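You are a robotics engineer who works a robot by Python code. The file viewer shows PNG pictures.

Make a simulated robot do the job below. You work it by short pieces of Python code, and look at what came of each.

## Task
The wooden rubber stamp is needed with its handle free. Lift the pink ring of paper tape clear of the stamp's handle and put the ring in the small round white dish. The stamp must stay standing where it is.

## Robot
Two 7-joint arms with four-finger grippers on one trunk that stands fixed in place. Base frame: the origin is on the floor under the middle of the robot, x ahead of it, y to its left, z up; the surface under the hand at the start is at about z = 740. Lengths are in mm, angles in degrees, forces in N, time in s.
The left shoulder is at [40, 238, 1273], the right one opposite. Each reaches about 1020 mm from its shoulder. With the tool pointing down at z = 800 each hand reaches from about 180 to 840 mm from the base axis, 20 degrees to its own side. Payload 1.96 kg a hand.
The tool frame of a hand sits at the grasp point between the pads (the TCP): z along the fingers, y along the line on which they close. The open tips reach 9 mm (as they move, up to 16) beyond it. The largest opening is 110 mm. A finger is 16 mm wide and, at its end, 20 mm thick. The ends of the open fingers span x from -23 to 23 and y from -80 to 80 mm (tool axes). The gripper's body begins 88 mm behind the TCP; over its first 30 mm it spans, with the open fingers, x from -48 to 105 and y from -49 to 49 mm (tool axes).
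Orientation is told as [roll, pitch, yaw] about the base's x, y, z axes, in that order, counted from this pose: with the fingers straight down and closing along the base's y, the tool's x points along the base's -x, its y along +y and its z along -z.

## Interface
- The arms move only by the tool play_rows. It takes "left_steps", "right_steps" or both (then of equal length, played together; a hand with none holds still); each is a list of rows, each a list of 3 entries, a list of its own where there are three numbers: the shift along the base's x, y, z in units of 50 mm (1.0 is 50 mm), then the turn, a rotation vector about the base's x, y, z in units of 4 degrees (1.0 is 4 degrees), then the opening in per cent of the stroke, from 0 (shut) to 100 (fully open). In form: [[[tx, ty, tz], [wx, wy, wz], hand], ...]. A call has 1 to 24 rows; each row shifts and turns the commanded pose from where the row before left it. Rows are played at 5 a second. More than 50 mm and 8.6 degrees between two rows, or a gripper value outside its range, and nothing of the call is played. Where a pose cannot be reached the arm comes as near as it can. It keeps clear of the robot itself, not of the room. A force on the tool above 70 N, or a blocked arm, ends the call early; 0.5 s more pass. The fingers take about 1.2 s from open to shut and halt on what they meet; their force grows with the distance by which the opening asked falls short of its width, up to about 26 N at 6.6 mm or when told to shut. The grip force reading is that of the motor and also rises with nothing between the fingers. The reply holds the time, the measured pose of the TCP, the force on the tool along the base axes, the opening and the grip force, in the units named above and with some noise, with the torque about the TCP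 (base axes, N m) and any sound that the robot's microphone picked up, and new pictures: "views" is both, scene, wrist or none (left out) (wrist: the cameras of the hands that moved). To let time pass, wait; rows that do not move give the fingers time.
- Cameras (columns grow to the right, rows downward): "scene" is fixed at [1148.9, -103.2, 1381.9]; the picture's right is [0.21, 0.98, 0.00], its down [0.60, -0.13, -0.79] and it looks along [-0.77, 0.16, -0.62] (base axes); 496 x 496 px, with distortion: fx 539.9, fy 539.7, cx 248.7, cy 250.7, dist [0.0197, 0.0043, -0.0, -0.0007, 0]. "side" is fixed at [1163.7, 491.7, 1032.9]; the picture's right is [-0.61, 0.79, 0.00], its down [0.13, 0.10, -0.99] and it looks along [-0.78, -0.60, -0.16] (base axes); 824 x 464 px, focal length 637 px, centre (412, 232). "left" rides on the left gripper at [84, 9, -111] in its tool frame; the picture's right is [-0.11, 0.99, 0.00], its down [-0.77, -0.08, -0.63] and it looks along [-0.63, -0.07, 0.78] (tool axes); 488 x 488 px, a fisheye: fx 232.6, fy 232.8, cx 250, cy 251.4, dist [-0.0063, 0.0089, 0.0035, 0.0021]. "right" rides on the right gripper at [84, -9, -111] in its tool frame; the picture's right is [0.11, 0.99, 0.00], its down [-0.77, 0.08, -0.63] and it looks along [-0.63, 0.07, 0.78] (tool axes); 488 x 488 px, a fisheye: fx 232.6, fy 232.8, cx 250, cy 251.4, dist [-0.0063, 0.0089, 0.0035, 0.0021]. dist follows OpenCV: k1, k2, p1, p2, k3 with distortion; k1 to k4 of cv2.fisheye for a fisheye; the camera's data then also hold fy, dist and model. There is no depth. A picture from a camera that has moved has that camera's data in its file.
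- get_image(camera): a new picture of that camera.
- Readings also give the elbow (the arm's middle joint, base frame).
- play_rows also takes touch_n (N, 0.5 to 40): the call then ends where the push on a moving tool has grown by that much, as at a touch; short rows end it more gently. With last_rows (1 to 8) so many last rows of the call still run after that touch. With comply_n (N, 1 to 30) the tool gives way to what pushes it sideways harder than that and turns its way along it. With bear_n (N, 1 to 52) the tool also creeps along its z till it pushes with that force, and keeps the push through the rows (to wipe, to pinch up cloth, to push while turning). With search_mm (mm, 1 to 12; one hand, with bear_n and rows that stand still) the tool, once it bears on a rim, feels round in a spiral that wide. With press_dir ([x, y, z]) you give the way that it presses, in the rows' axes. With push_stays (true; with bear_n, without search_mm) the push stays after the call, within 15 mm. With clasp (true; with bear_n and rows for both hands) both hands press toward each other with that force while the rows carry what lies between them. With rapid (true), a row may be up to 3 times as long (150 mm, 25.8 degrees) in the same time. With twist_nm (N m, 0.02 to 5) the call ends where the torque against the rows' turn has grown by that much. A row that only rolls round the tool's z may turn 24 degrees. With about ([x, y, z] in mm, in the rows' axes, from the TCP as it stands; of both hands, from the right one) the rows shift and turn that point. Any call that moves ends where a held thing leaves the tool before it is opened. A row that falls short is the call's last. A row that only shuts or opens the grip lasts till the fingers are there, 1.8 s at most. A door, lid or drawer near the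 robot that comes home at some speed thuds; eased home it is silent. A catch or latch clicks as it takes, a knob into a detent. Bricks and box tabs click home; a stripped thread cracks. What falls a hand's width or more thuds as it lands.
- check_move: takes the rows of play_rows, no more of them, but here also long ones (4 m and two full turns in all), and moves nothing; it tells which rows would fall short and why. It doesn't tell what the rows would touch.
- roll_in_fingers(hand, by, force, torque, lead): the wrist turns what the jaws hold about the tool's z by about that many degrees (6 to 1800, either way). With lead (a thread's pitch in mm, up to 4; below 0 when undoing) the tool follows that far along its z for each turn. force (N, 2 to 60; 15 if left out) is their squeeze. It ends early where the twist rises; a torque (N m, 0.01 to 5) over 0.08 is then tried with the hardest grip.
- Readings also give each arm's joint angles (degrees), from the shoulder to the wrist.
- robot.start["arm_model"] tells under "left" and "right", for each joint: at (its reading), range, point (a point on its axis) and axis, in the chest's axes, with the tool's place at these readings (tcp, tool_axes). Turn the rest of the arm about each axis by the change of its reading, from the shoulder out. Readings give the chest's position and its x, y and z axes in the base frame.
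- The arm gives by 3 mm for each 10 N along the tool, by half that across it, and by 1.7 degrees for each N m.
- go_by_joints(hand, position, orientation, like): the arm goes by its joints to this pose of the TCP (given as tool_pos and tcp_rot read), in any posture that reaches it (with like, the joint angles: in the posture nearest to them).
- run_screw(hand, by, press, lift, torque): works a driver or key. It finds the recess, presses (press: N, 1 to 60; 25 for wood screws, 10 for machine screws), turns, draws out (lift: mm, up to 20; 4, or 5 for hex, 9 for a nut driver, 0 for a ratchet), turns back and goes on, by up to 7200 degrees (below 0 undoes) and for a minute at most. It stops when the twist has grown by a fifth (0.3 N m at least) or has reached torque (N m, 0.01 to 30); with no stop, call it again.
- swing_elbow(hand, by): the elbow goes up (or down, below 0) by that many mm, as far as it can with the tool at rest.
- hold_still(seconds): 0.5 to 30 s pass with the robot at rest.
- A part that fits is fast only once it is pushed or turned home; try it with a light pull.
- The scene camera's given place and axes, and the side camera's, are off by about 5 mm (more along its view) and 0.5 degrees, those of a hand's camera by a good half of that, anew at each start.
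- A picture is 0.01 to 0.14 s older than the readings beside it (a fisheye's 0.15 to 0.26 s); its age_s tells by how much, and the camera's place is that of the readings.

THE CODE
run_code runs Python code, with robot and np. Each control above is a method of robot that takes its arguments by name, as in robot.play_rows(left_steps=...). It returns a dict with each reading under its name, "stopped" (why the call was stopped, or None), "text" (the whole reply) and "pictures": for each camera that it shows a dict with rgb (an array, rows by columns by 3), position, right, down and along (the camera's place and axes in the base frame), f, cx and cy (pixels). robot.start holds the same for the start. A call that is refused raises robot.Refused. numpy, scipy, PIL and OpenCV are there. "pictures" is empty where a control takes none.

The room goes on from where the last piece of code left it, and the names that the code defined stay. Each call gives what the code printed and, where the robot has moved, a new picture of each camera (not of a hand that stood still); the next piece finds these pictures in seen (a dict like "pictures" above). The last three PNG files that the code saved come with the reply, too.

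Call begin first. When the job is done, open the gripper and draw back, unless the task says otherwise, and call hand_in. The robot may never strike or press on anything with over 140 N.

Request:
begin()

```text
The code runs in /workdir/runs/start0.
t: 0.0
left_tool_pos: [550.0, 309.0, 981.6]
left_tcp_rot: [0.0, 0.0, 3.5]
left_wrist_force: [0.1, -0.1, 0.3]
left_wrist_torque: [-0.01, -0.01, 0.03]
left_grip_width: 110.0
left_finger_force: 0.0
left_joint angles: [65.1, 50.7, -64.7, 108.5, 120.3, -124.3, 100.1]
left_elbow: [320.6, 560.6, 1158.4]
right_tool_pos: [724.6, -207.5, 1023.2]
right_tcp_rot: [0.0, 0.0, 3.3]
right_wrist_force: [0.1, -0.6, -0.1]
right_wrist_torque: [0.0, 0.0, -0.02]
right_grip_width: 110.1
right_finger_force: 0.2
right_joint angles: [84.3, 27.3, -82.5, 69.6, 120.8, -113.5, 75.8]
right_elbow: [446.7, -414.7, 1236.6]
chest position: [-0.0, 0.1, 1273.9]
chest axes: [[1.0, 0.0, 0.0], [0.0, 1.0, 0.0], [0.0, 0.0, 1.0]]
at 0 s; pictures: scene, right, left, side
```

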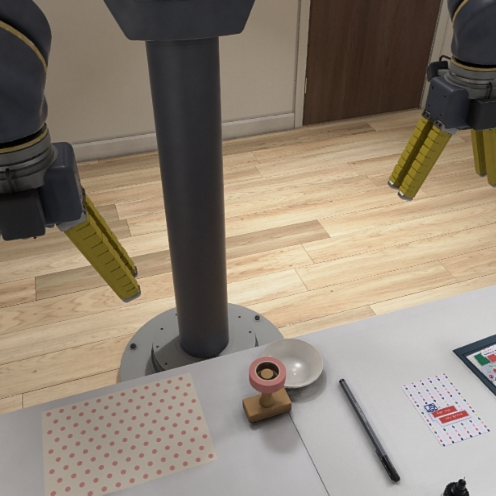

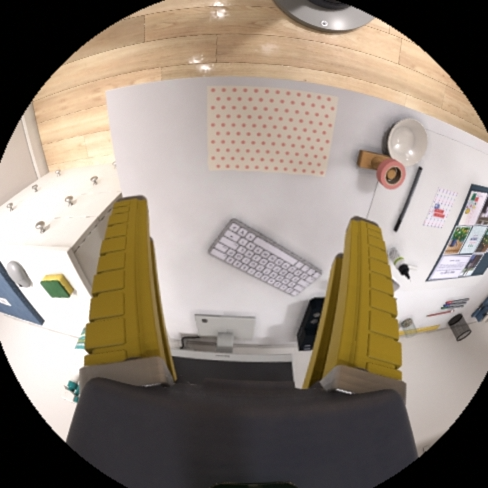

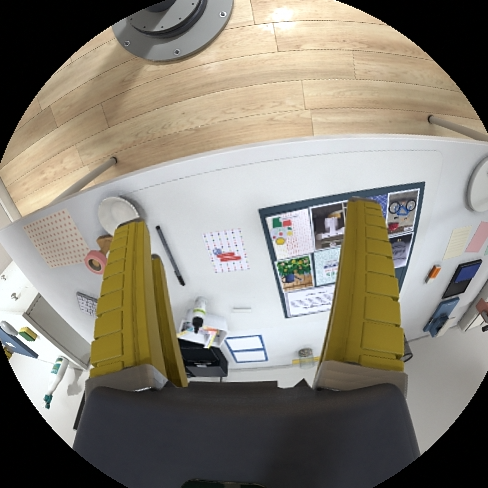

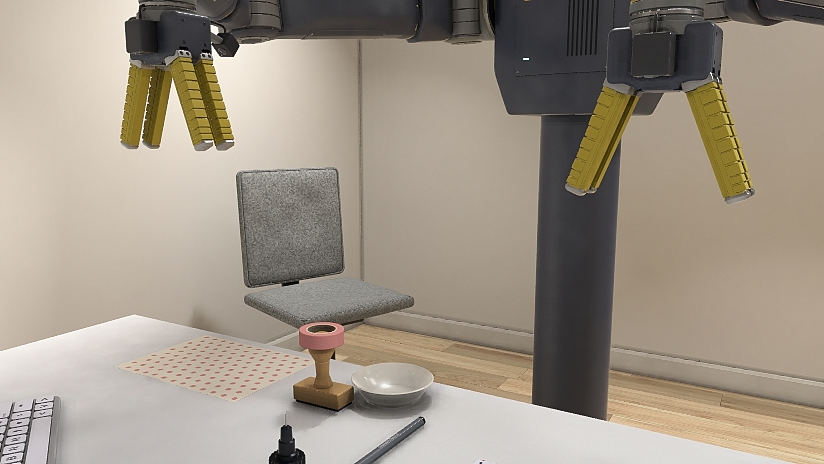

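```python
import cv2, pickle
from PIL import Image
print(robot.start.keys())
P=robot.start['pictures']
for k,v in P.items():
    print(k,{a:b for a,b in v.items() if a!='rgb'})
def crop(p,box,s,name):
    im=Image.fromarray(p['rgb']).crop(box)
    im=im.resize((im.width*s,im.height*s),Image.BICUBIC); im.save(name)
crop(P['scene'],(220,320,340,440),8,'a.png')
crop(P['side'],(280,305,450,425),7,'b.png')
crop(P['right'],(340,105,440,205),9,'c.png')
```

```text
dict_keys(['stopped', 'text', 't', 'left_tool_pos', 'left_tcp_rot', 'left_wrist_force', 'left_wrist_torque', 'left_grip_width', 'left_finger_force', 'left_joint angles', 'left_elbow', 'right_tool_pos', 'right_tcp_rot', 'right_wrist_force', 'right_wrist_torque', 'right_grip_width', 'right_finger_force', 'right_joint angles', 'right_elbow', 'chest position', 'chest axes', 'pictures', 'arm_model'])
scene {'position': array([1148.9, -103.2, 1381.9]), 'right': array([0.2082, 0.9781, 0.    ]), 'down': array([ 0.6018, -0.1281, -0.7883]), 'along': array([-0.771 ,  0.1641, -0.6153]), 'f': 539.9, 'cx': 248.7, 'cy': 250.7, 'fy': 539.7, 'dist': array([ 0.0197,  0.0043, -0.    , -0.0007,  0.    ]), 'model': 'radial', 'age_s': 0.071}
right {'position': array([ 641.6, -222.4, 1132. ]), 'right': array([-1.633e-01,  9.866e-01,  7.000e-04]), 'down': array([0.7666, 0.1264, 0.6296]), 'along': array([ 0.621 ,  0.1033, -0.7769]), 'f': 232.6, 'cx': 250.0, 'cy': 251.4, 'fy': 232.8, 'dist': array([-0.0063,  0.0089,  0.0035,  0.0021]), 'model': 'fisheye', 'age_s': 0.166}
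left {'position': array([ 465.1,  313.9, 1093.2]), 'right': array([ 4.720e-02,  9.989e-01, -6.000e-04]), 'down': array([ 0.7761, -0.0363,  0.6297]), 'along': array([ 0.629 , -0.0301, -0.7768]), 'f': 232.6, 'cx': 250.0, 'cy': 251.4, 'fy': 232.8, 'dist': array([-0.0063,  0.0089,  0.0035,  0.0021]), 'model': 'fisheye', 'age_s': 0.174}
side {'position': array([1163.7,  491.7, 1032.9]), 'right': array([-0.607 ,  0.7947,  0.    ]), 'down': array([ 0.1252,  0.0957, -0.9875]), 'along': array([-0.7848, -0.5994, -0.1576]), 'f': 637.4, 'cx': 412.0, 'cy': 232.0, 'age_s': 0.093}
at 0 s; pictures: a.png, b.png, c.png
```

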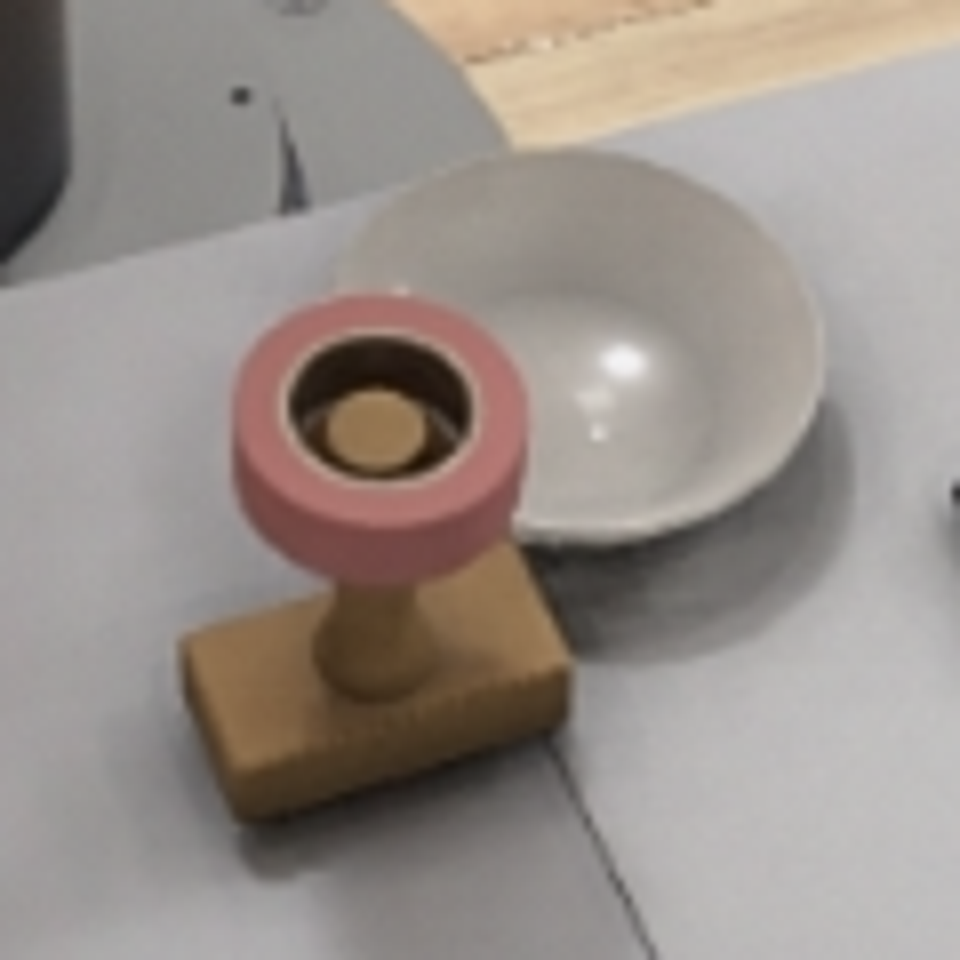

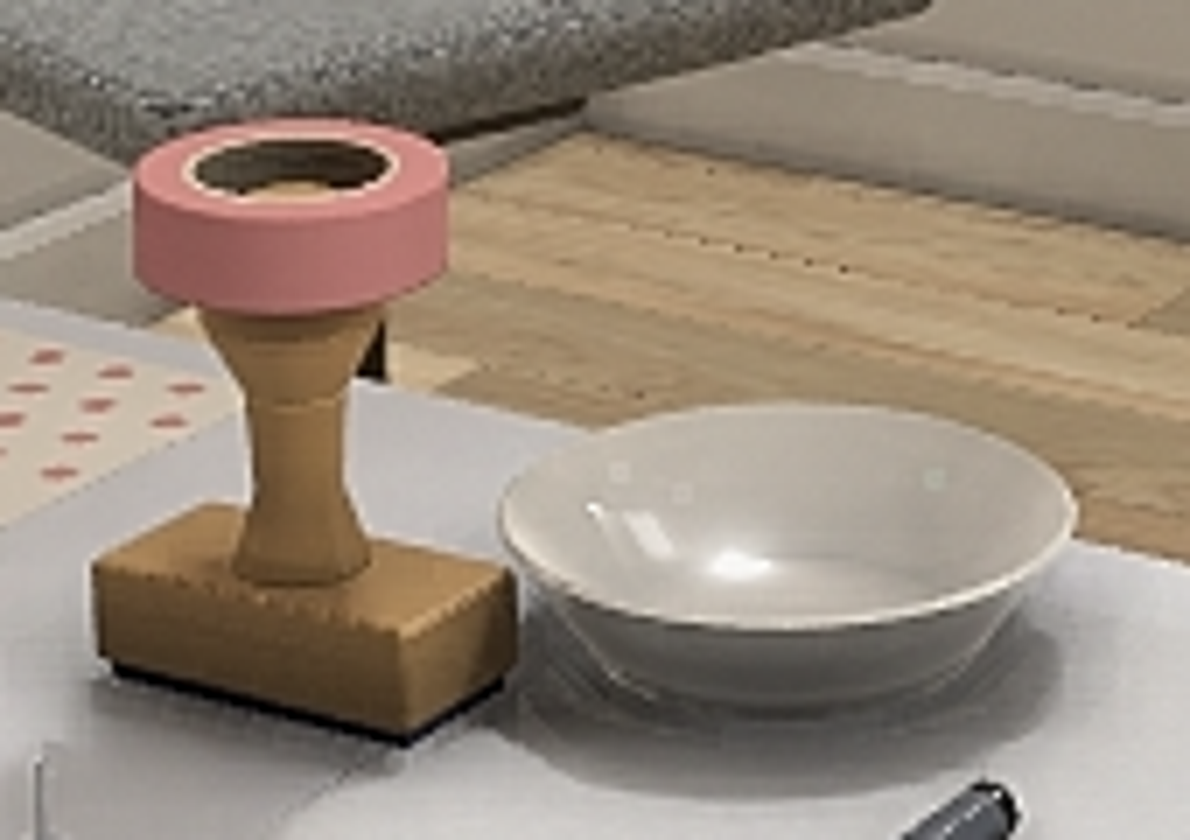

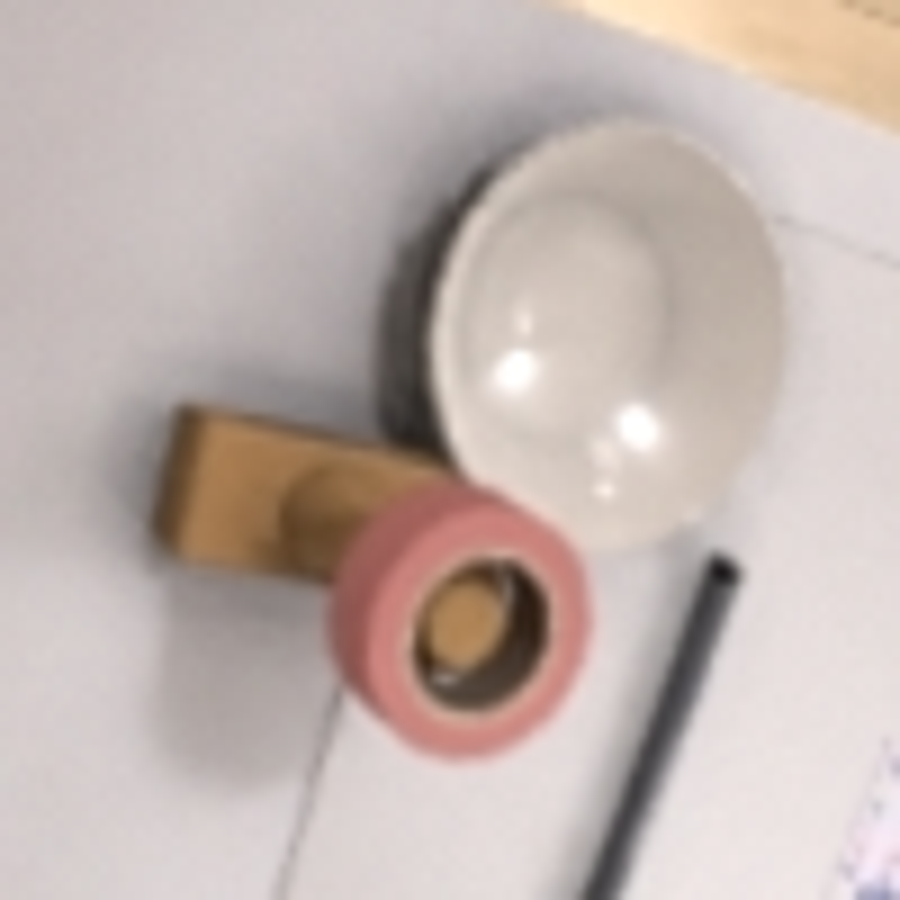

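```python
def ray(p,u,v):
    fx=p['f']; fy=p.get('fy',fx)
    K=np.array([[fx,0,p['cx']],[0,fy,p['cy']],[0,0,1.]])
    if p.get('model')=='fisheye':
        x=(u-p['cx'])/fx; y=(v-p['cy'])/fy; td=np.hypot(x,y); k=p['dist']; t=td
        for i in range(20): t=td/(1+k[0]*t**2+k[1]*t**4+k[2]*t**6+k[3]*t**8)
        d=np.array([np.sin(t)*x/td,np.sin(t)*y/td,np.cos(t)])
    elif 'dist' in p:
        q=cv2.undistortPoints(np.array([[[u,v]]],float),K,np.array(p['dist'],float))[0,0]; d=np.array([q[0],q[1],1])
    else: d=np.array([(u-p['cx'])/fx,(v-p['cy'])/fy,1])
    w=d[0]*p['right']+d[1]*p['down']+d[2]*p['along']
    return np.array(p['position'],float), w/np.linalg.norm(w)
def proj(p,X):
    X=np.atleast_2d(X)-p['position']
    c=np.stack([X@p['right'],X@p['down'],X@p['along']],1)
    fx=p['f']; fy=p.get('fy',fx)
    if p.get('model')=='fisheye':
        r=np.hypot(c[:,0],c[:,1]); t=np.arctan2(r,c[:,2]); k=p['dist']
        td=t*(1+k[0]*t**2+k[1]*t**4+k[2]*t**6+k[3]*t**8)
        return np.stack([fx*td*c[:,0]/r+p['cx'],fy*td*c[:,1]/r+p['cy']],1)
    K=np.array([[fx,0,p['cx']],[0,fy,p['cy']],[0,0,1.]])
    return cv2.projectPoints(c,np.zeros(3),np.zeros(3),K,np.array(p.get('dist',np.zeros(5)),float))[0][:,0]
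def tri(rs):
    A=np.zeros((3,3));b=np.zeros(3)
    for o,d in rs:
        M=np.eye(3)-np.outer(d,d);A+=M;b+=M@o
    X=np.linalg.solve(A,b)
    return X,[round(np.linalg.norm(np.cross(X-o,d)),1) for o,d in rs]
def onz(r,z):
    o,d=r; return o+d*(z-o[2])/d[2]
S=lambda u,v: ray(P['scene'],220+u/8-.5,320+v/8-.5)
D=lambda u,v: ray(P['side'],280+u/7-.5,305+v/7-.5)
Rr=lambda u,v: ray(P['right'],340+u/9-.5,105+v/9-.5)
print('ring top',tri([S(380,410),D(291,168),Rr(480,635)]))
print('knob top',tri([S(377,430),D(291,198),Rr(463,622)]))
print('dish rim',tri([S(580,345),D(788,515),Rr(607,335)]))
print('stamp corner top',tri([S(570,660),D(402,635)]))
print('stamp corner top',tri([S(240,775),D(95,570),Rr(185,560)]))
print('stamp corner bot',tri([S(568,730),D(403,742)]))
X=tri([S(380,410),D(291,168),Rr(480,635)])[0]
print(np.linalg.norm(onz(S(233,410),X[2])-onz(S(528,410),X[2])),np.linalg.norm(onz(D(133,168),X[2])-onz(D(449,168),X[2])))
print(np.linalg.norm(onz(D(183,168),X[2])-onz(D(398,168),X[2])))
Y=tri([S(580,345),D(788,515),Rr(607,335)])[0]
print(np.linalg.norm(onz(D(498,515),Y[2])-onz(D(1078,515),Y[2])))
crop(P['left'],(408,130,488,250),8,'a.png')
print(robot.start['arm_model'])
```

```text
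ring top (array([701.67313083,  15.53836943, 822.3369286 ]), [np.float64(1.2), np.float64(1.6), np.float64(1.4)])
knob top (array([701.45659247,  15.01168023, 817.24578871]), [np.float64(1.4), np.float64(1.8), np.float64(1.6)])
dish rim (array([644.00817234,  67.02662171, 759.87534289]), [np.float64(2.9), np.float64(2.2), np.float64(2.6)])
stamp corner top (array([712.81469528,  48.83434165, 760.8301986 ]), [np.float64(0.4), np.float64(0.4)])
stamp corner top (array([719.67537259, -11.15654928, 757.07150948]), [np.float64(1.4), np.float64(1.4), np.float64(0.6)])
stamp corner bot (array([714.10648964,  49.08034468, 743.98912698]), [np.float64(1.1), np.float64(1.1)])
48.3035871755336 48.559399364507584
33.038831846104664
92.44802140368874
{'left': {'at': [65.12, 50.67, -64.74, 108.55, 120.31, -124.29, 100.07], 'range': [[-66.0, 170.0], [-23.0, 147.0], [-147.0, 147.0], [2.0, 144.0], [-164.0, 164.0], [-164.0, 164.0], [-172.0, 172.0]], 'point': [[40.0, 161.1, 0.0], [40.0, 238.3, 0.0], [116.3, 341.0, -35.4], [321.3, 561.7, -114.9], [412.7, 493.1, -103.3], [550.3, 308.7, -63.0], [550.3, 308.7, -118.0]], 'axis': [[0.0, -1.0, 0.0], [0.4207, 0.0, 0.9072], [-0.5749, -0.7735, 0.2666], [-0.0811, -0.2704, -0.9593], [-0.589, 0.7894, -0.1728], [-0.8603, 0.1011, 0.4998], [-0.0005, 0.0002, 1.0]], 'slides': [False, False, False, False, False, False, False], 'tcp': [550.4, 308.7, -290.8], 'tool_axes': [[-0.9983, -0.0589, -0.0004], [-0.0589, 0.9983, -0.0002], [0.0005, -0.0002, -1.0]]}, 'right': {'at': [84.27, 27.33, -82.48, 69.59, 120.85, -113.48, 75.76], 'range': [[-66.0, 170.0], [-23.0, 147.0], [-147.0, 147.0], [2.0, 144.0], [-164.0, 164.0], [-164.0, 164.0], [-172.0, 172.0]], 'point': [[40.0, -161.1, 0.0], [40.0, -238.3, 0.0], [157.3, -299.3, -11.8], [446.6, -412.4, -36.4], [550.5, -363.6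, -34.8], [724.5, -208.3, -23.4], [724.5, -208.3, -78.4]], 'axis': [[0.0, -1.0, 0.0], [-0.0998, 0.0, -0.995], [0.8839, -0.4592, -0.0886], [0.0391, -0.1163, 0.9924], [0.745, 0.6653, 0.0486], [0.8503, -0.1639, -0.5001], [0.0001, -0.0001, -1.0]], 'slides': [False, False, False, False, False, False, False], 'tcp': [724.5, -208.3, -251.3], 'tool_axes': [[-0.9983, -0.0582, -0.0001], [-0.0582, 0.9983, -0.0001], [0.0001, -0.0001, -1.0]]}}
at 0 s; pictures: a.png
```

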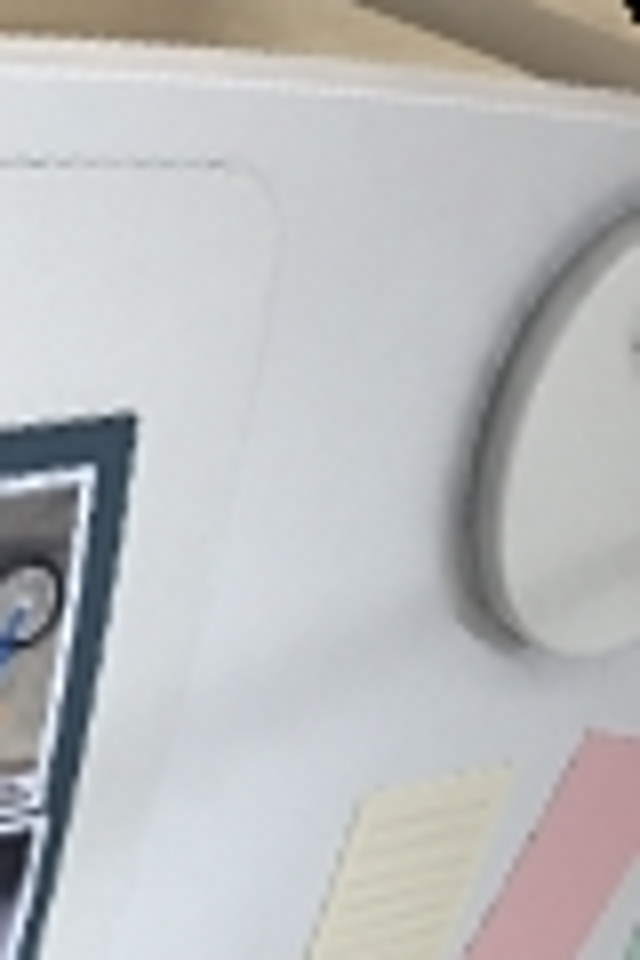

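```python
from scipy.spatial.transform import Rotation as Rot
st=dict(robot.start)
def show(r,h):
    print('t',r['t'],'stop',r['stopped'],{k[len(h)+1:]:r[k] for k in r if k.startswith(h+'_')})
def rows_to(h,pos=None,rpy=None,grip=100,step=25,dstep=5,nmin=1):
    p0=np.array(st[h+'_tool_pos'],float); R0=Rot.from_euler('xyz',st[h+'_tcp_rot'],degrees=True)
    d=np.zeros(3) if pos is None else np.array(pos,float)-p0
    w=np.zeros(3) if rpy is None else (Rot.from_euler('xyz',rpy,degrees=True)*R0.inv()).as_rotvec(degrees=True)
    n=int(max(nmin,np.ceil(np.linalg.norm(d)/step),np.ceil(np.linalg.norm(w)/dstep)))
    return [[(d/n/50).tolist(),(w/n/4).tolist(),grip] for i in range(n)]
def play(h,rows,**k):
    global st
    r=robot.play_rows(**{h+'_steps':rows},**k); st=r; show(r,h); return r
def move(h,pos=None,rpy=None,grip=100,step=25,dstep=5,nmin=1,**k):
    return play(h,rows_to(h,pos,rpy,grip,step,dstep,nmin),**k)
rows=rows_to('left',[670,40,920],[0,0,0],100)
print(robot.check_move(left_steps=rows+rows_to('left',np.array(st['left_tool_pos'])+[31,-25,-100],None,100,step=50))['text'])
r=play('left',rows)
```

```text
every row is in reach
t 3.1 stop None {'tool_pos': [670.7, 39.5, 922.0], 'tcp_rot': [0.1, 0.1, 0.0], 'wrist_force': [0.2, 0.2, 0.3], 'wrist_torque': [-0.02, 0.02, 0.01], 'grip_width': 110.0, 'finger_force': 0.0, 'joint angles': [67.6, 12.3, -69.0, 73.2, 106.0, -121.3, 96.6], 'elbow': [452.1, 302.4, 1116.2]}
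at 3 s; pictures: scene, left, side
```

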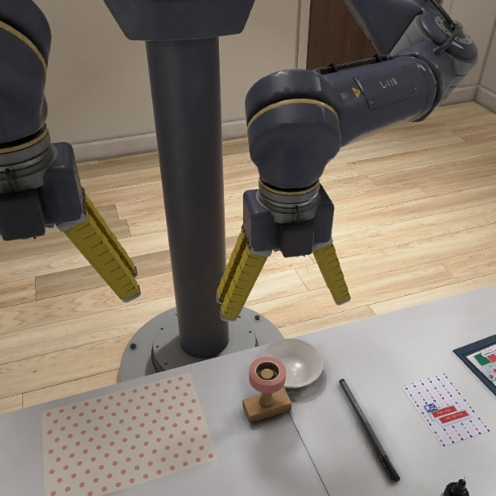

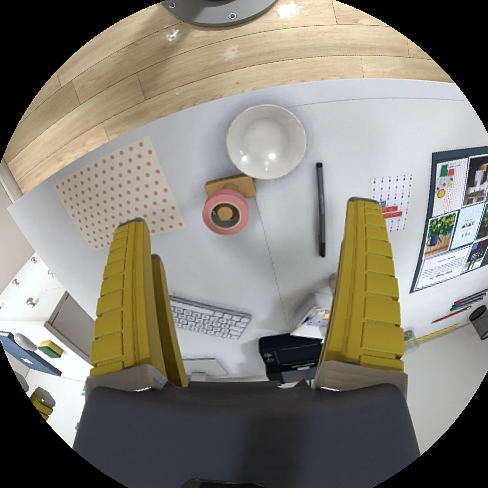

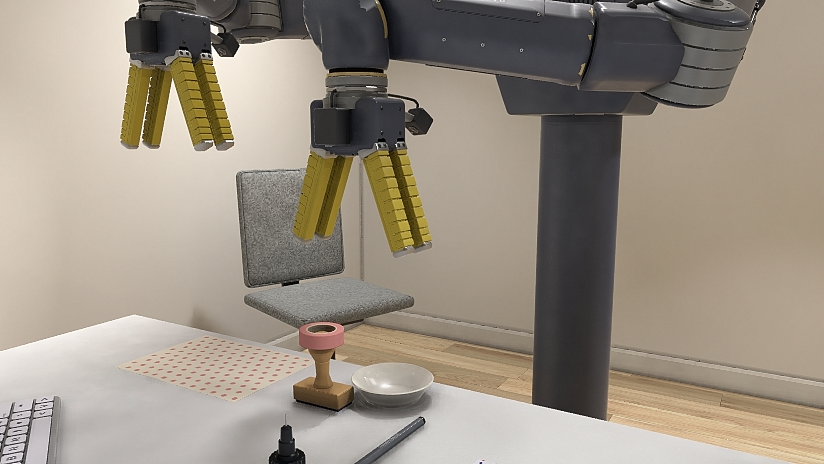

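```python
V=[seen['left']]
crop(seen['left'],(190,95,320,245),7,'a.png')
r=move('left',[701.5,15.5,872],[0,0,0],43,step=15,nmin=7)
robot.hold_still(seconds=0.6)
A={c:robot.get_image(camera=c)['pictures'][c] for c in ['left','side','scene']}
V.append(A['left'])
crop(A['side'],(260,180,440,420),5,'b.png')
crop(A['left'],(160,110,340,330),5,'c.png')
```

```text
t 5.0 stop None {'tool_pos': [700.7, 17.3, 870.3], 'tcp_rot': [0.0, 0.0, -0.1], 'wrist_force': [0.5, -0.8, -0.5], 'wrist_torque': [0.03, 0.0, -0.01], 'grip_width': 48.2, 'finger_force': 3.6, 'joint angles': [64.6, 5.3, -66.1, 58.9, 95.6, -114.6, 85.0], 'elbow': [443.0, 246.5, 1095.3]}
at 6 s; pictures: scene, left, side, a.png, b.png, c.png
```

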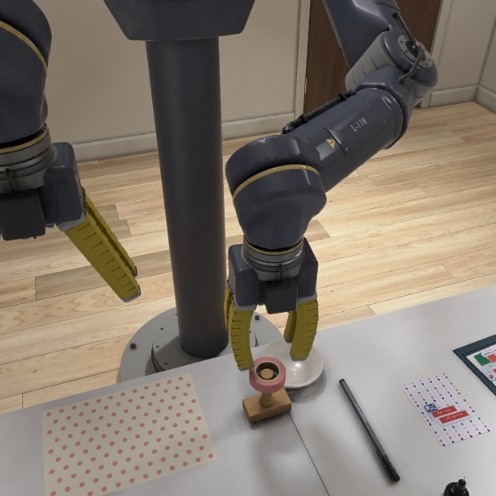

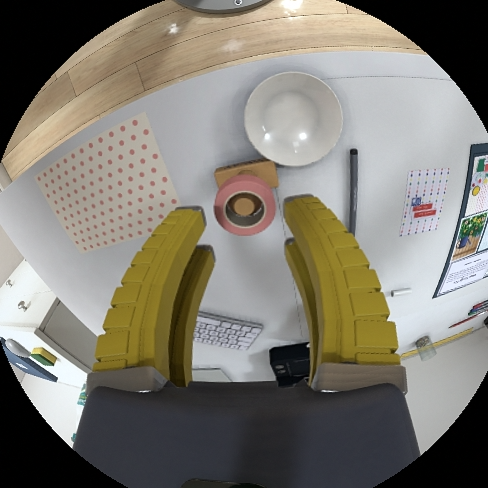

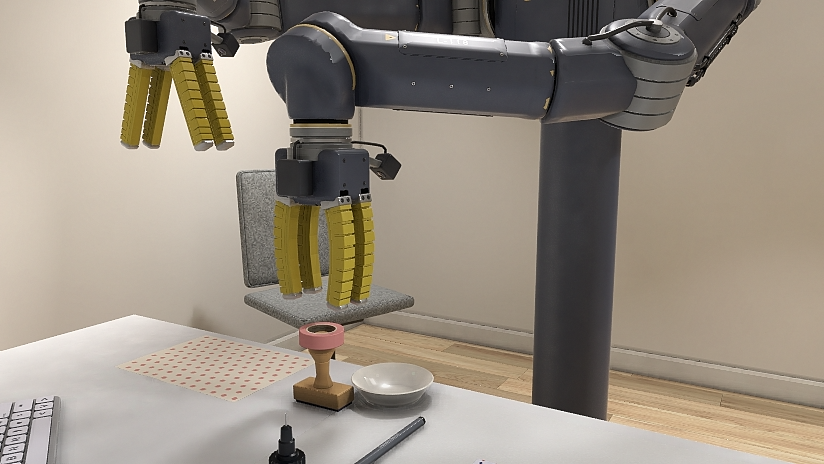

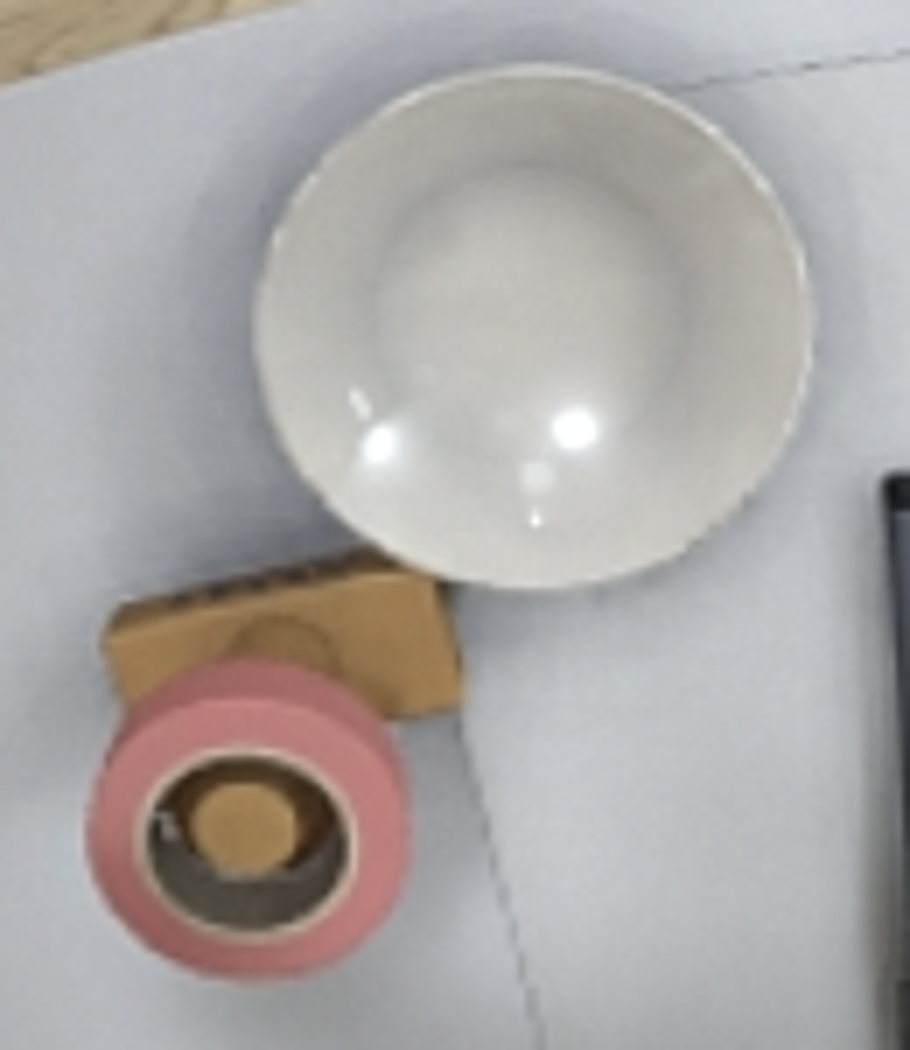

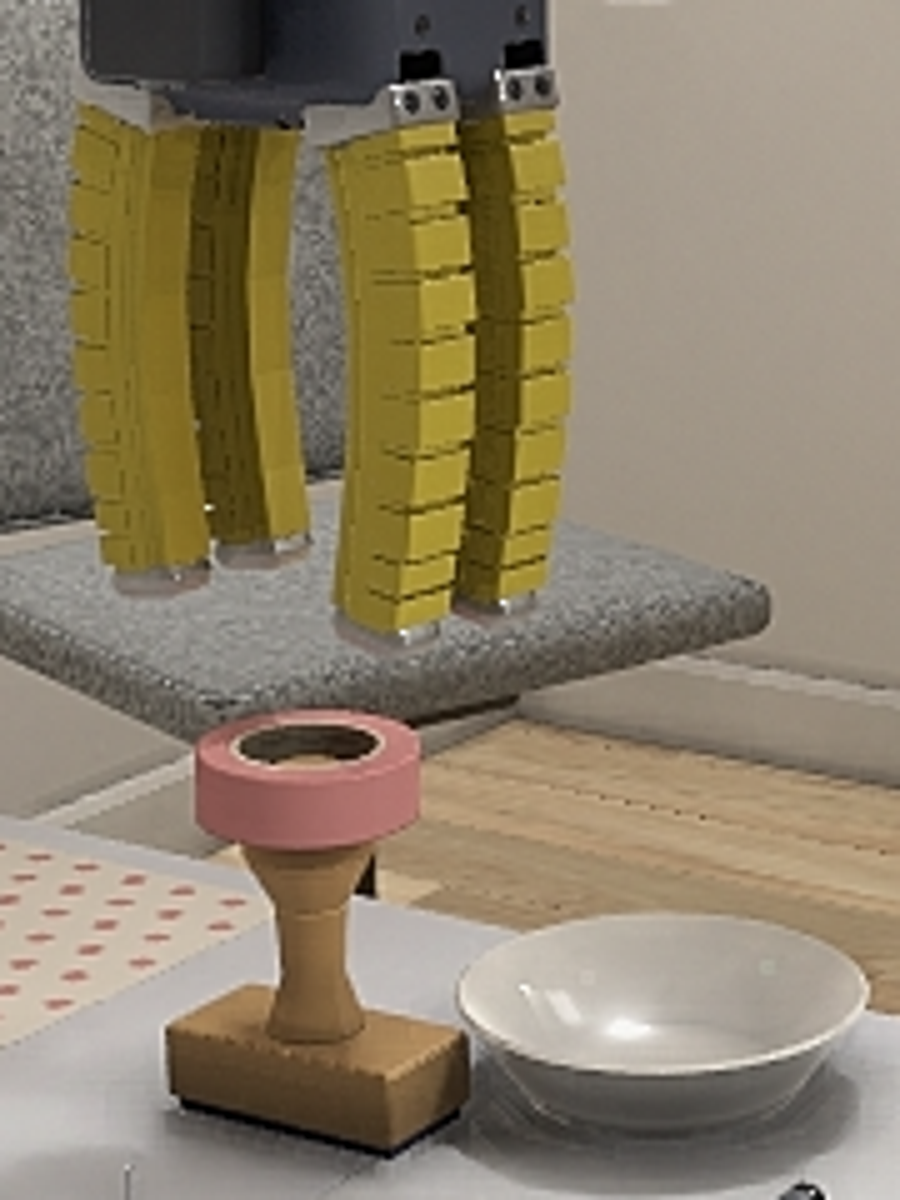

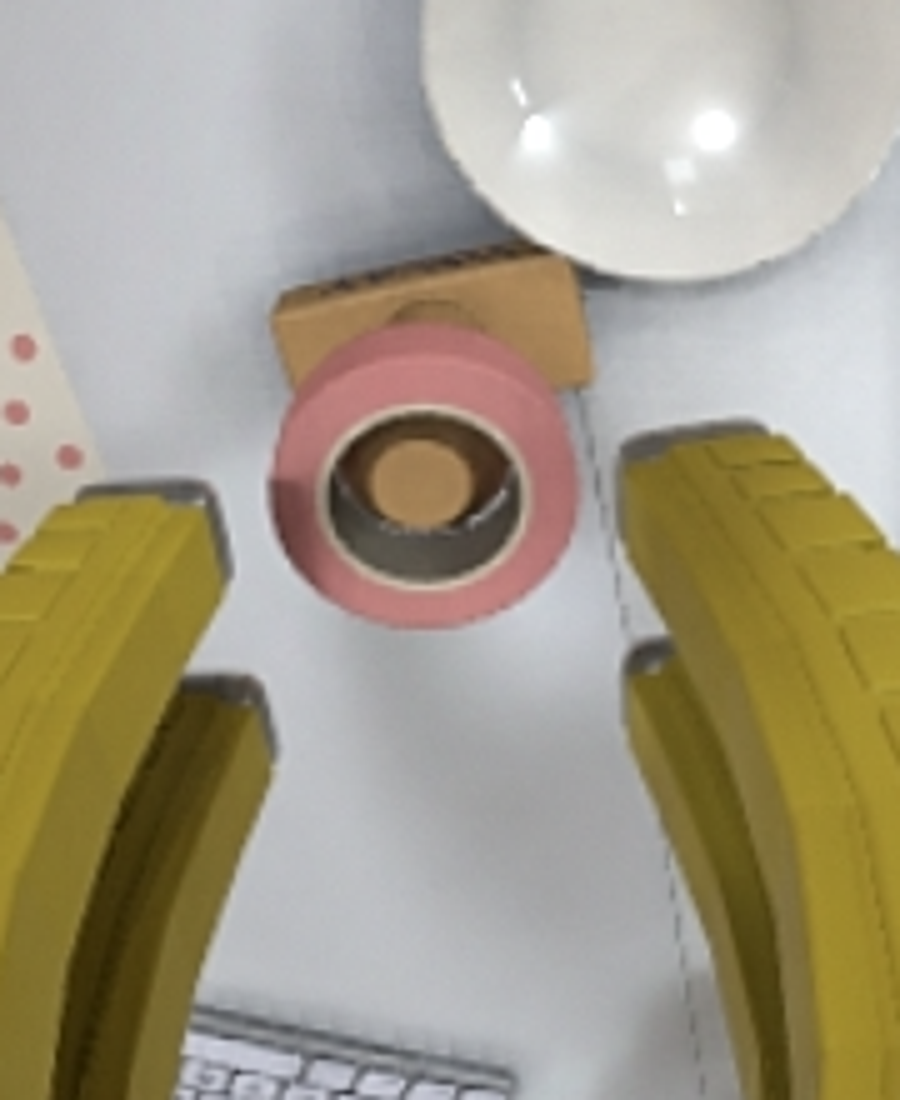

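```python
from scipy.optimize import least_squares
r=robot.hold_still(seconds=0.5); st=r; show(r,'left')
L1=lambda u,v: ray(V[0],190+u/7-.5,95+v/7-.5)
L2=lambda u,v: ray(V[1],160+u/5-.5,110+v/5-.5)
D2=lambda u,v: ray(A['side'],260+u/5-.5,180+v/5-.5)
def fitc(rays,z):
    Q=np.array([onz(r,z)[:2] for r in rays])
    s=least_squares(lambda p:np.hypot(*(Q-p[:2]).T)-p[2],[*Q.mean(0),20]); return s.x.round(1),np.abs(s.fun).max().round(2)
for z in (819,822,825):
    print(z,'L1',fitc([L1(*p) for p in [(142,843),(352,843),(247,750),(247,935)]],z),'L2',fitc([L2(*p) for p in [(324,497),(526,497),(425,408),(425,586)]],z))
    print('  outer L1',fitc([L1(*p) for p in [(86,843),(411,843),(247,697),(247,982)]],z),'L2',fitc([L2(*p) for p in [(270,497),(580,497),(425,356),(425,630)]],z))
for z in (758,761,764,767):
    print(z,'dish L1',fitc([L1(*p) for p in [(254,325),(813,325),(535,62),(535,590)]],z), 'side',fitc([D(*p) for p in [(497,517),(1079,512),(790,402),(790,632)]],z),'scene',fitc([S(*p) for p in [(826,350),(560,147),(590,547),(335,290)]],z))
print('floor',fitc([L1(*p) for p in [(376,315),(690,315),(533,165)]],745))
tcp=np.array(st['left_tool_pos'])
for nm,rs in {'near +y finger inner/-x corner':[L2(618,455)],'near -y':[L2(212,485)],'near -y inner':[L2(232,578)],'far -y':[L2(277,760)],'far -y in':[L2(258,680)],'far +y in':[L2(625,655)],'near +y outer':[L2(765,425)],'near -y outer':[L2(80,487)]}.items():
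    print(nm,[(onz(rs[0],tcp[2]-dz)-tcp).round(1) for dz in (12,15)])
def overlay(p,box,s,curves,name):
    im=cv2.resize(np.ascontiguousarray(p['rgb'][box[1]:box[3],box[0]:box[2]]),None,fx=s,fy=s,interpolation=cv2.INTER_CUBIC)
    for C in curves:
        q=((proj(p,np.array(C,float))-box[:2]+.5)*s).astype(np.int32)
        cv2.polylines(im,[q],True,(0,255,255),1)
    Image.fromarray(im).save(name)
def circ(c,r): 
    a=np.linspace(0,2*np.pi,60); return np.array(c)+np.stack([r*np.cos(a),r*np.sin(a),0*a],1)
def tips(tcp,w,dz):
    return [np.array([[sx*7,sy*w/2,-dz],[sx*23,sy*w/2,-dz],[sx*23,sy*(w/2+20),-dz],[sx*7,sy*(w/2+20),-dz]])+tcp for sx in (1,-1) for sy in (1,-1)]
cur=tips(tcp,st['left_grip_width'],15)+[circ([701.5,15.5,822],24),circ([701.5,15.5,807],24),circ([644,67,762],46)]
overlay(A['side'],(265,270,445,420),6,cur,'a.png')
overlay(A['left'],(160,60,360,290),5,cur,'b.png')
overlay(A['scene'],(220,310,340,430),8,cur,'c.png')
```

```text
t 6.1 stop None {'tool_pos': [700.6, 17.2, 870.4], 'tcp_rot': [0.0, -0.1, -0.2], 'wrist_force': [0.0, -0.5, 0.1], 'mean force': [-0.13, 0.15, -0.43], 'wrist_torque': [0.03, 0.01, -0.01], 'grip_width': 48.2, 'finger_force': 2.4, 'joint angles': [64.6, 5.4, -66.1, 59.1, 95.5, -114.6, 85.1], 'elbow': [447.4, 252.5, 1095.6]}
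819 L1 (array([704.6,  10.1,  16.1]), np.float64(0.11)) L2 (array([703.3,  11.4,  16.2]), np.float64(0.08))
  outer L1 (array([704.8,  10.2,  24.9]), np.float64(0.09)) L2 (array([703.5,  11.4,  24.9]), np.float64(0.14))
822 L1 (array([702.9,  10.7,  15.9]), np.float64(0.1)) L2 (array([701.7,  11.7,  15.9]), np.float64(0.08))
  outer L1 (array([703.1,  10.8,  24.6]), np.float64(0.09)) L2 (array([701.9,  11.6,  24.4]), np.float64(0.14))
825 L1 (array([701.2,  11.3,  15.7]), np.float64(0.1)) L2 (array([700.1,  11.9,  15.6]), np.float64(0.08))
  outer L1 (array([701.4,  11.3,  24.2]), np.float64(0.09)) L2 (array([700.3,  11.9,  24. ]), np.float64(0.14))
758 dish L1 (array([644.9,  62.3,  47. ]), np.float64(0.05)) side (array([634. ,  59. ,  47.5]), np.float64(0.76)) scene (array([642.6,  69.7,  46.8]), np.float64(0.83))
761 dish L1 (array([644.2,  62.2,  46.5]), np.float64(0.04)) side (array([639.7,  63.7,  47. ]), np.float64(0.75)) scene (array([645.1,  68.8,  46.6]), np.float64(0.83))
764 dish L1 (array([643.6,  62. ,  46. ]), np.float64(0.04)) side (array([645.5,  68.4,  46.4]), np.float64(0.74)) scene (array([647.5,  68. ,  46.4]), np.float64(0.82))
767 dish L1 (array([642.9,  61.9,  45.5]), np.float64(0.04)) side (array([651.3,  73.1,  45.9]), np.float64(0.74)) scene (array([649.9,  67.2,  46.2]), np.float64(0.82))
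floor (array([644.2,  62.8,  27.4]), np.float64(0.0))
near +y finger inner/-x corner [array([-22.7,  21.1, -12. ]), array([-21.2,  21.4, -15. ])]
near -y [array([-24. , -27.8, -12. ]), array([-22.5, -28.7, -15. ])]
near -y inner [array([-10.5, -28.1, -12. ]), array([ -8.7, -29. , -15. ])]
far -y [array([ 20.5, -28.5, -12. ]), array([ 23. , -29.4, -15. ])]
far -y in [array([  6. , -28.2, -12. ]), array([  8.2, -29. , -15. ])]
far +y in [array([  7. ,  21.2, -12. ]), array([  9.3,  21.6, -15. ])]
near +y outer [array([-25.4,  38.9, -12. ]), array([-24. ,  39.6, -15. ])]
near -y outer [array([-26.2, -44.5, -12. ]), array([-24.7, -45.8, -15. ])]
at 6 s; pictures: scene, side, a.png, b.png, c.png
```

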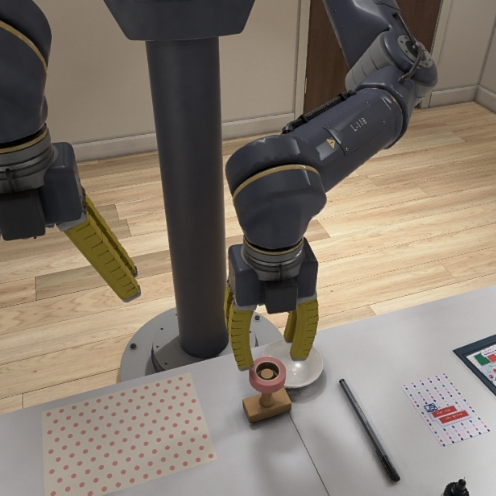

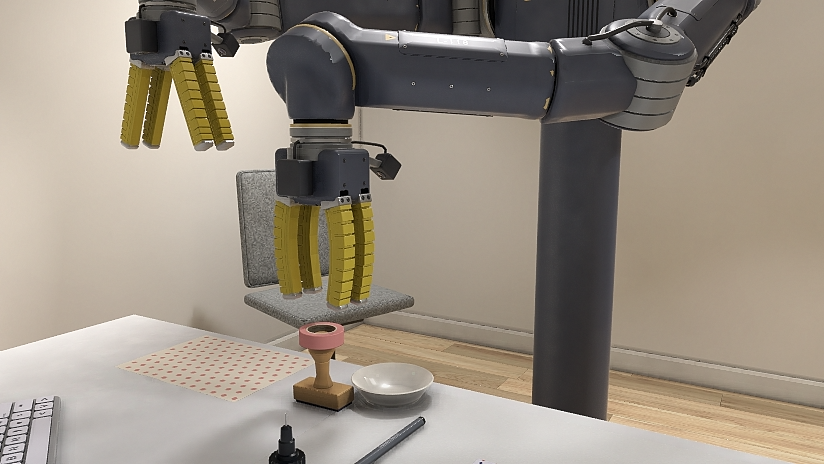

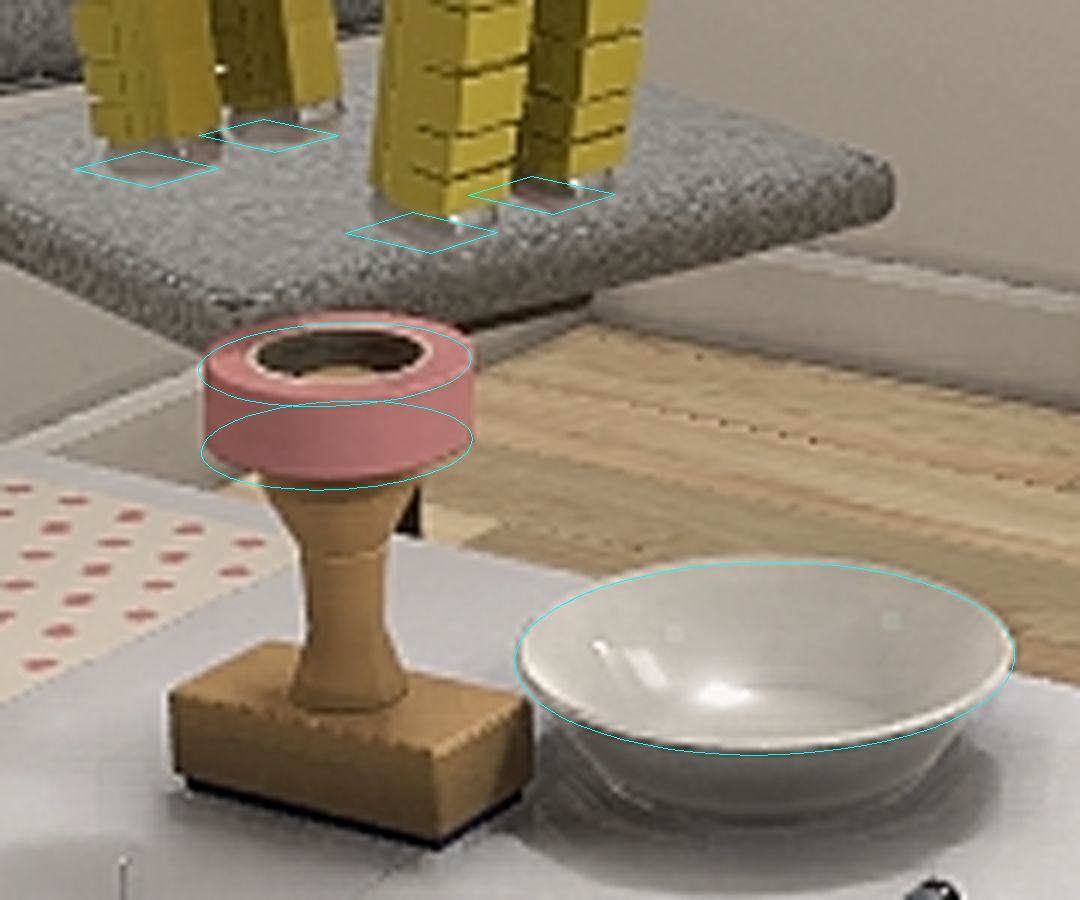

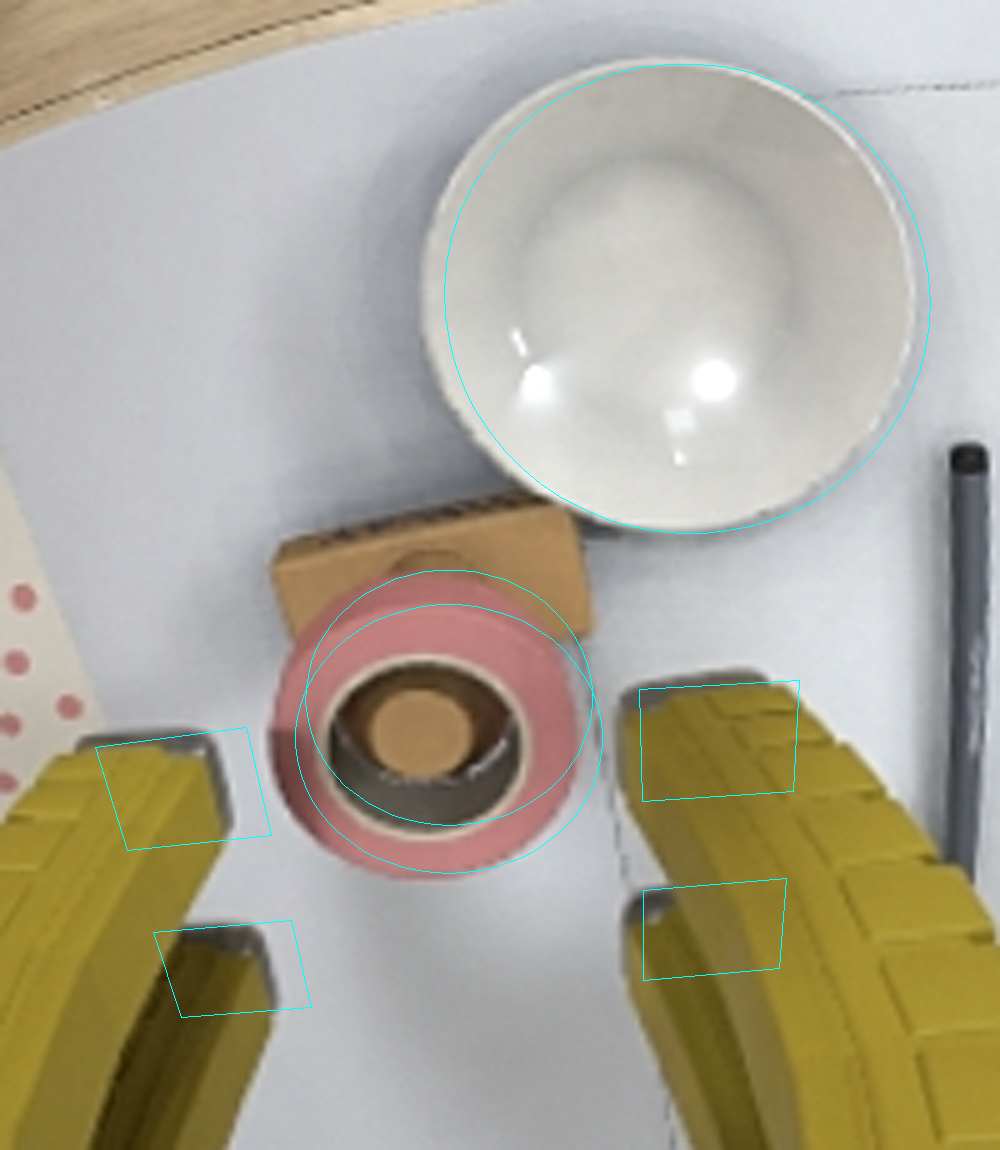

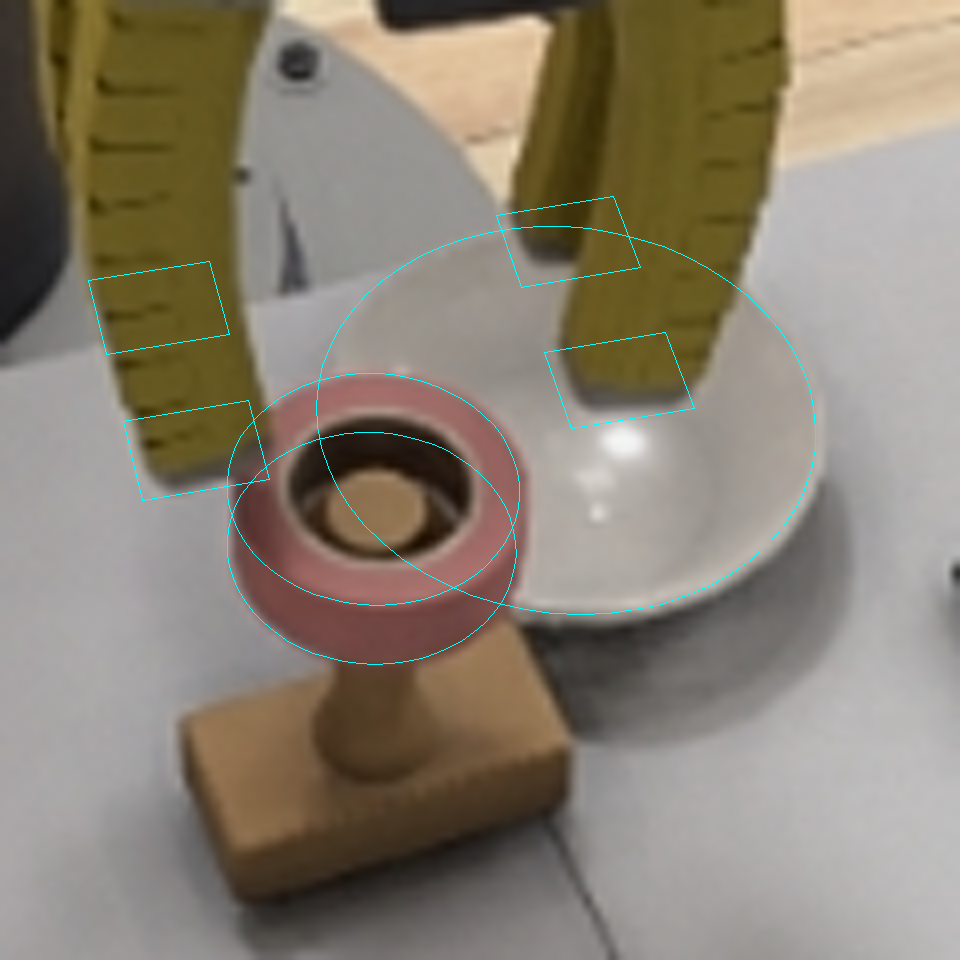

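```python
r=play('left',[[[0,0,0],[0,0,0],56]]*2)
r=move('left',[701.3,15.8,846],[0,0,0],56,step=6)
r=robot.hold_still(seconds=0.5); st=r; show(r,'left')
r=move('left',[701.3,15.8,831],[0,0,0],56,step=4,touch_n=3)
r=robot.hold_still(seconds=0.5); st=r; show(r,'left')
def snap():
    global A
    A={c:robot.get_image(camera=c)['pictures'][c] for c in ['left','side','scene']}
snap()
crop(A['side'],(265,280,445,420),6,'a.png')
crop(A['left'],(160,150,340,310),6,'b.png')
crop(A['scene'],(210,320,330,440),8,'c.png')
```

```text
t 7.0 stop None {'tool_pos': [700.6, 17.2, 870.4], 'tcp_rot': [0.0, -0.1, -0.2], 'wrist_force': [0.1, 0.3, -0.3], 'mean force': [0.03, 0.48, 0.12], 'wrist_torque': [0.0, 0.01, -0.02], 'grip_width': 62.4, 'finger_force': 3.4, 'joint angles': [64.6, 5.4, -66.1, 59.1, 95.5, -114.6, 85.1], 'elbow': [447.4, 252.5, 1095.6]}
t 8.4 stop None {'tool_pos': [701.2, 13.6, 846.0], 'tcp_rot': [0.0, 0.0, -0.2], 'wrist_force': [0.0, 1.7, -0.1], 'wrist_torque': [0.01, -0.01, 0.03], 'grip_width': 62.4, 'finger_force': 2.2, 'joint angles': [63.2, 4.4, -66.2, 56.3, 92.4, -111.4, 82.0], 'elbow': [440.1, 242.4, 1085.2]}
t 8.9 stop None {'tool_pos': [701.1, 13.7, 846.2], 'tcp_rot': [0.0, -0.1, -0.2], 'wrist_force': [0.5, 0.2, 0.9], 'mean force': [0.09, 0.1, 0.08], 'wrist_torque': [0.04, 0.02, 0.01], 'grip_width': 62.4, 'finger_force': 2.7, 'joint angles': [63.2, 4.4, -66.2, 56.4, 92.4, -111.4, 82.1], 'elbow': [440.1, 242.4, 1085.2]}
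t 10.1 stop None {'tool_pos': [699.8, 15.7, 830.9], 'tcp_rot': [-0.1, 0.0, 0.4], 'wrist_force': [-1.0, 0.3, 0.4], 'wrist_torque': [0.02, 0.02, 0.01], 'grip_width': 62.4, 'finger_force': 3.0, 'joint angles': [62.3, 4.0, -66.2, 54.8, 90.7, -109.4, 80.5], 'elbow': [439.0, 238.8, 1077.2]}
t 10.6 stop None {'tool_pos': [699.7, 15.5, 831.1], 'tcp_rot': [-0.1, 0.0, 0.4], 'wrist_force': [0.5, 0.3, 0.3], 'mean force': [-0.06, -0.04, -0.17], 'wrist_torque': [0.01, 0.01, -0.01], 'grip_width': 62.4, 'finger_force': 2.5, 'joint angles': [62.3, 4.0, -66.3, 54.8, 90.7, -109.4, 80.6], 'elbow': [439.0, 238.8, 1077.2]}
at 11 s; pictures: scene, left, side, a.png, b.png, c.png
```

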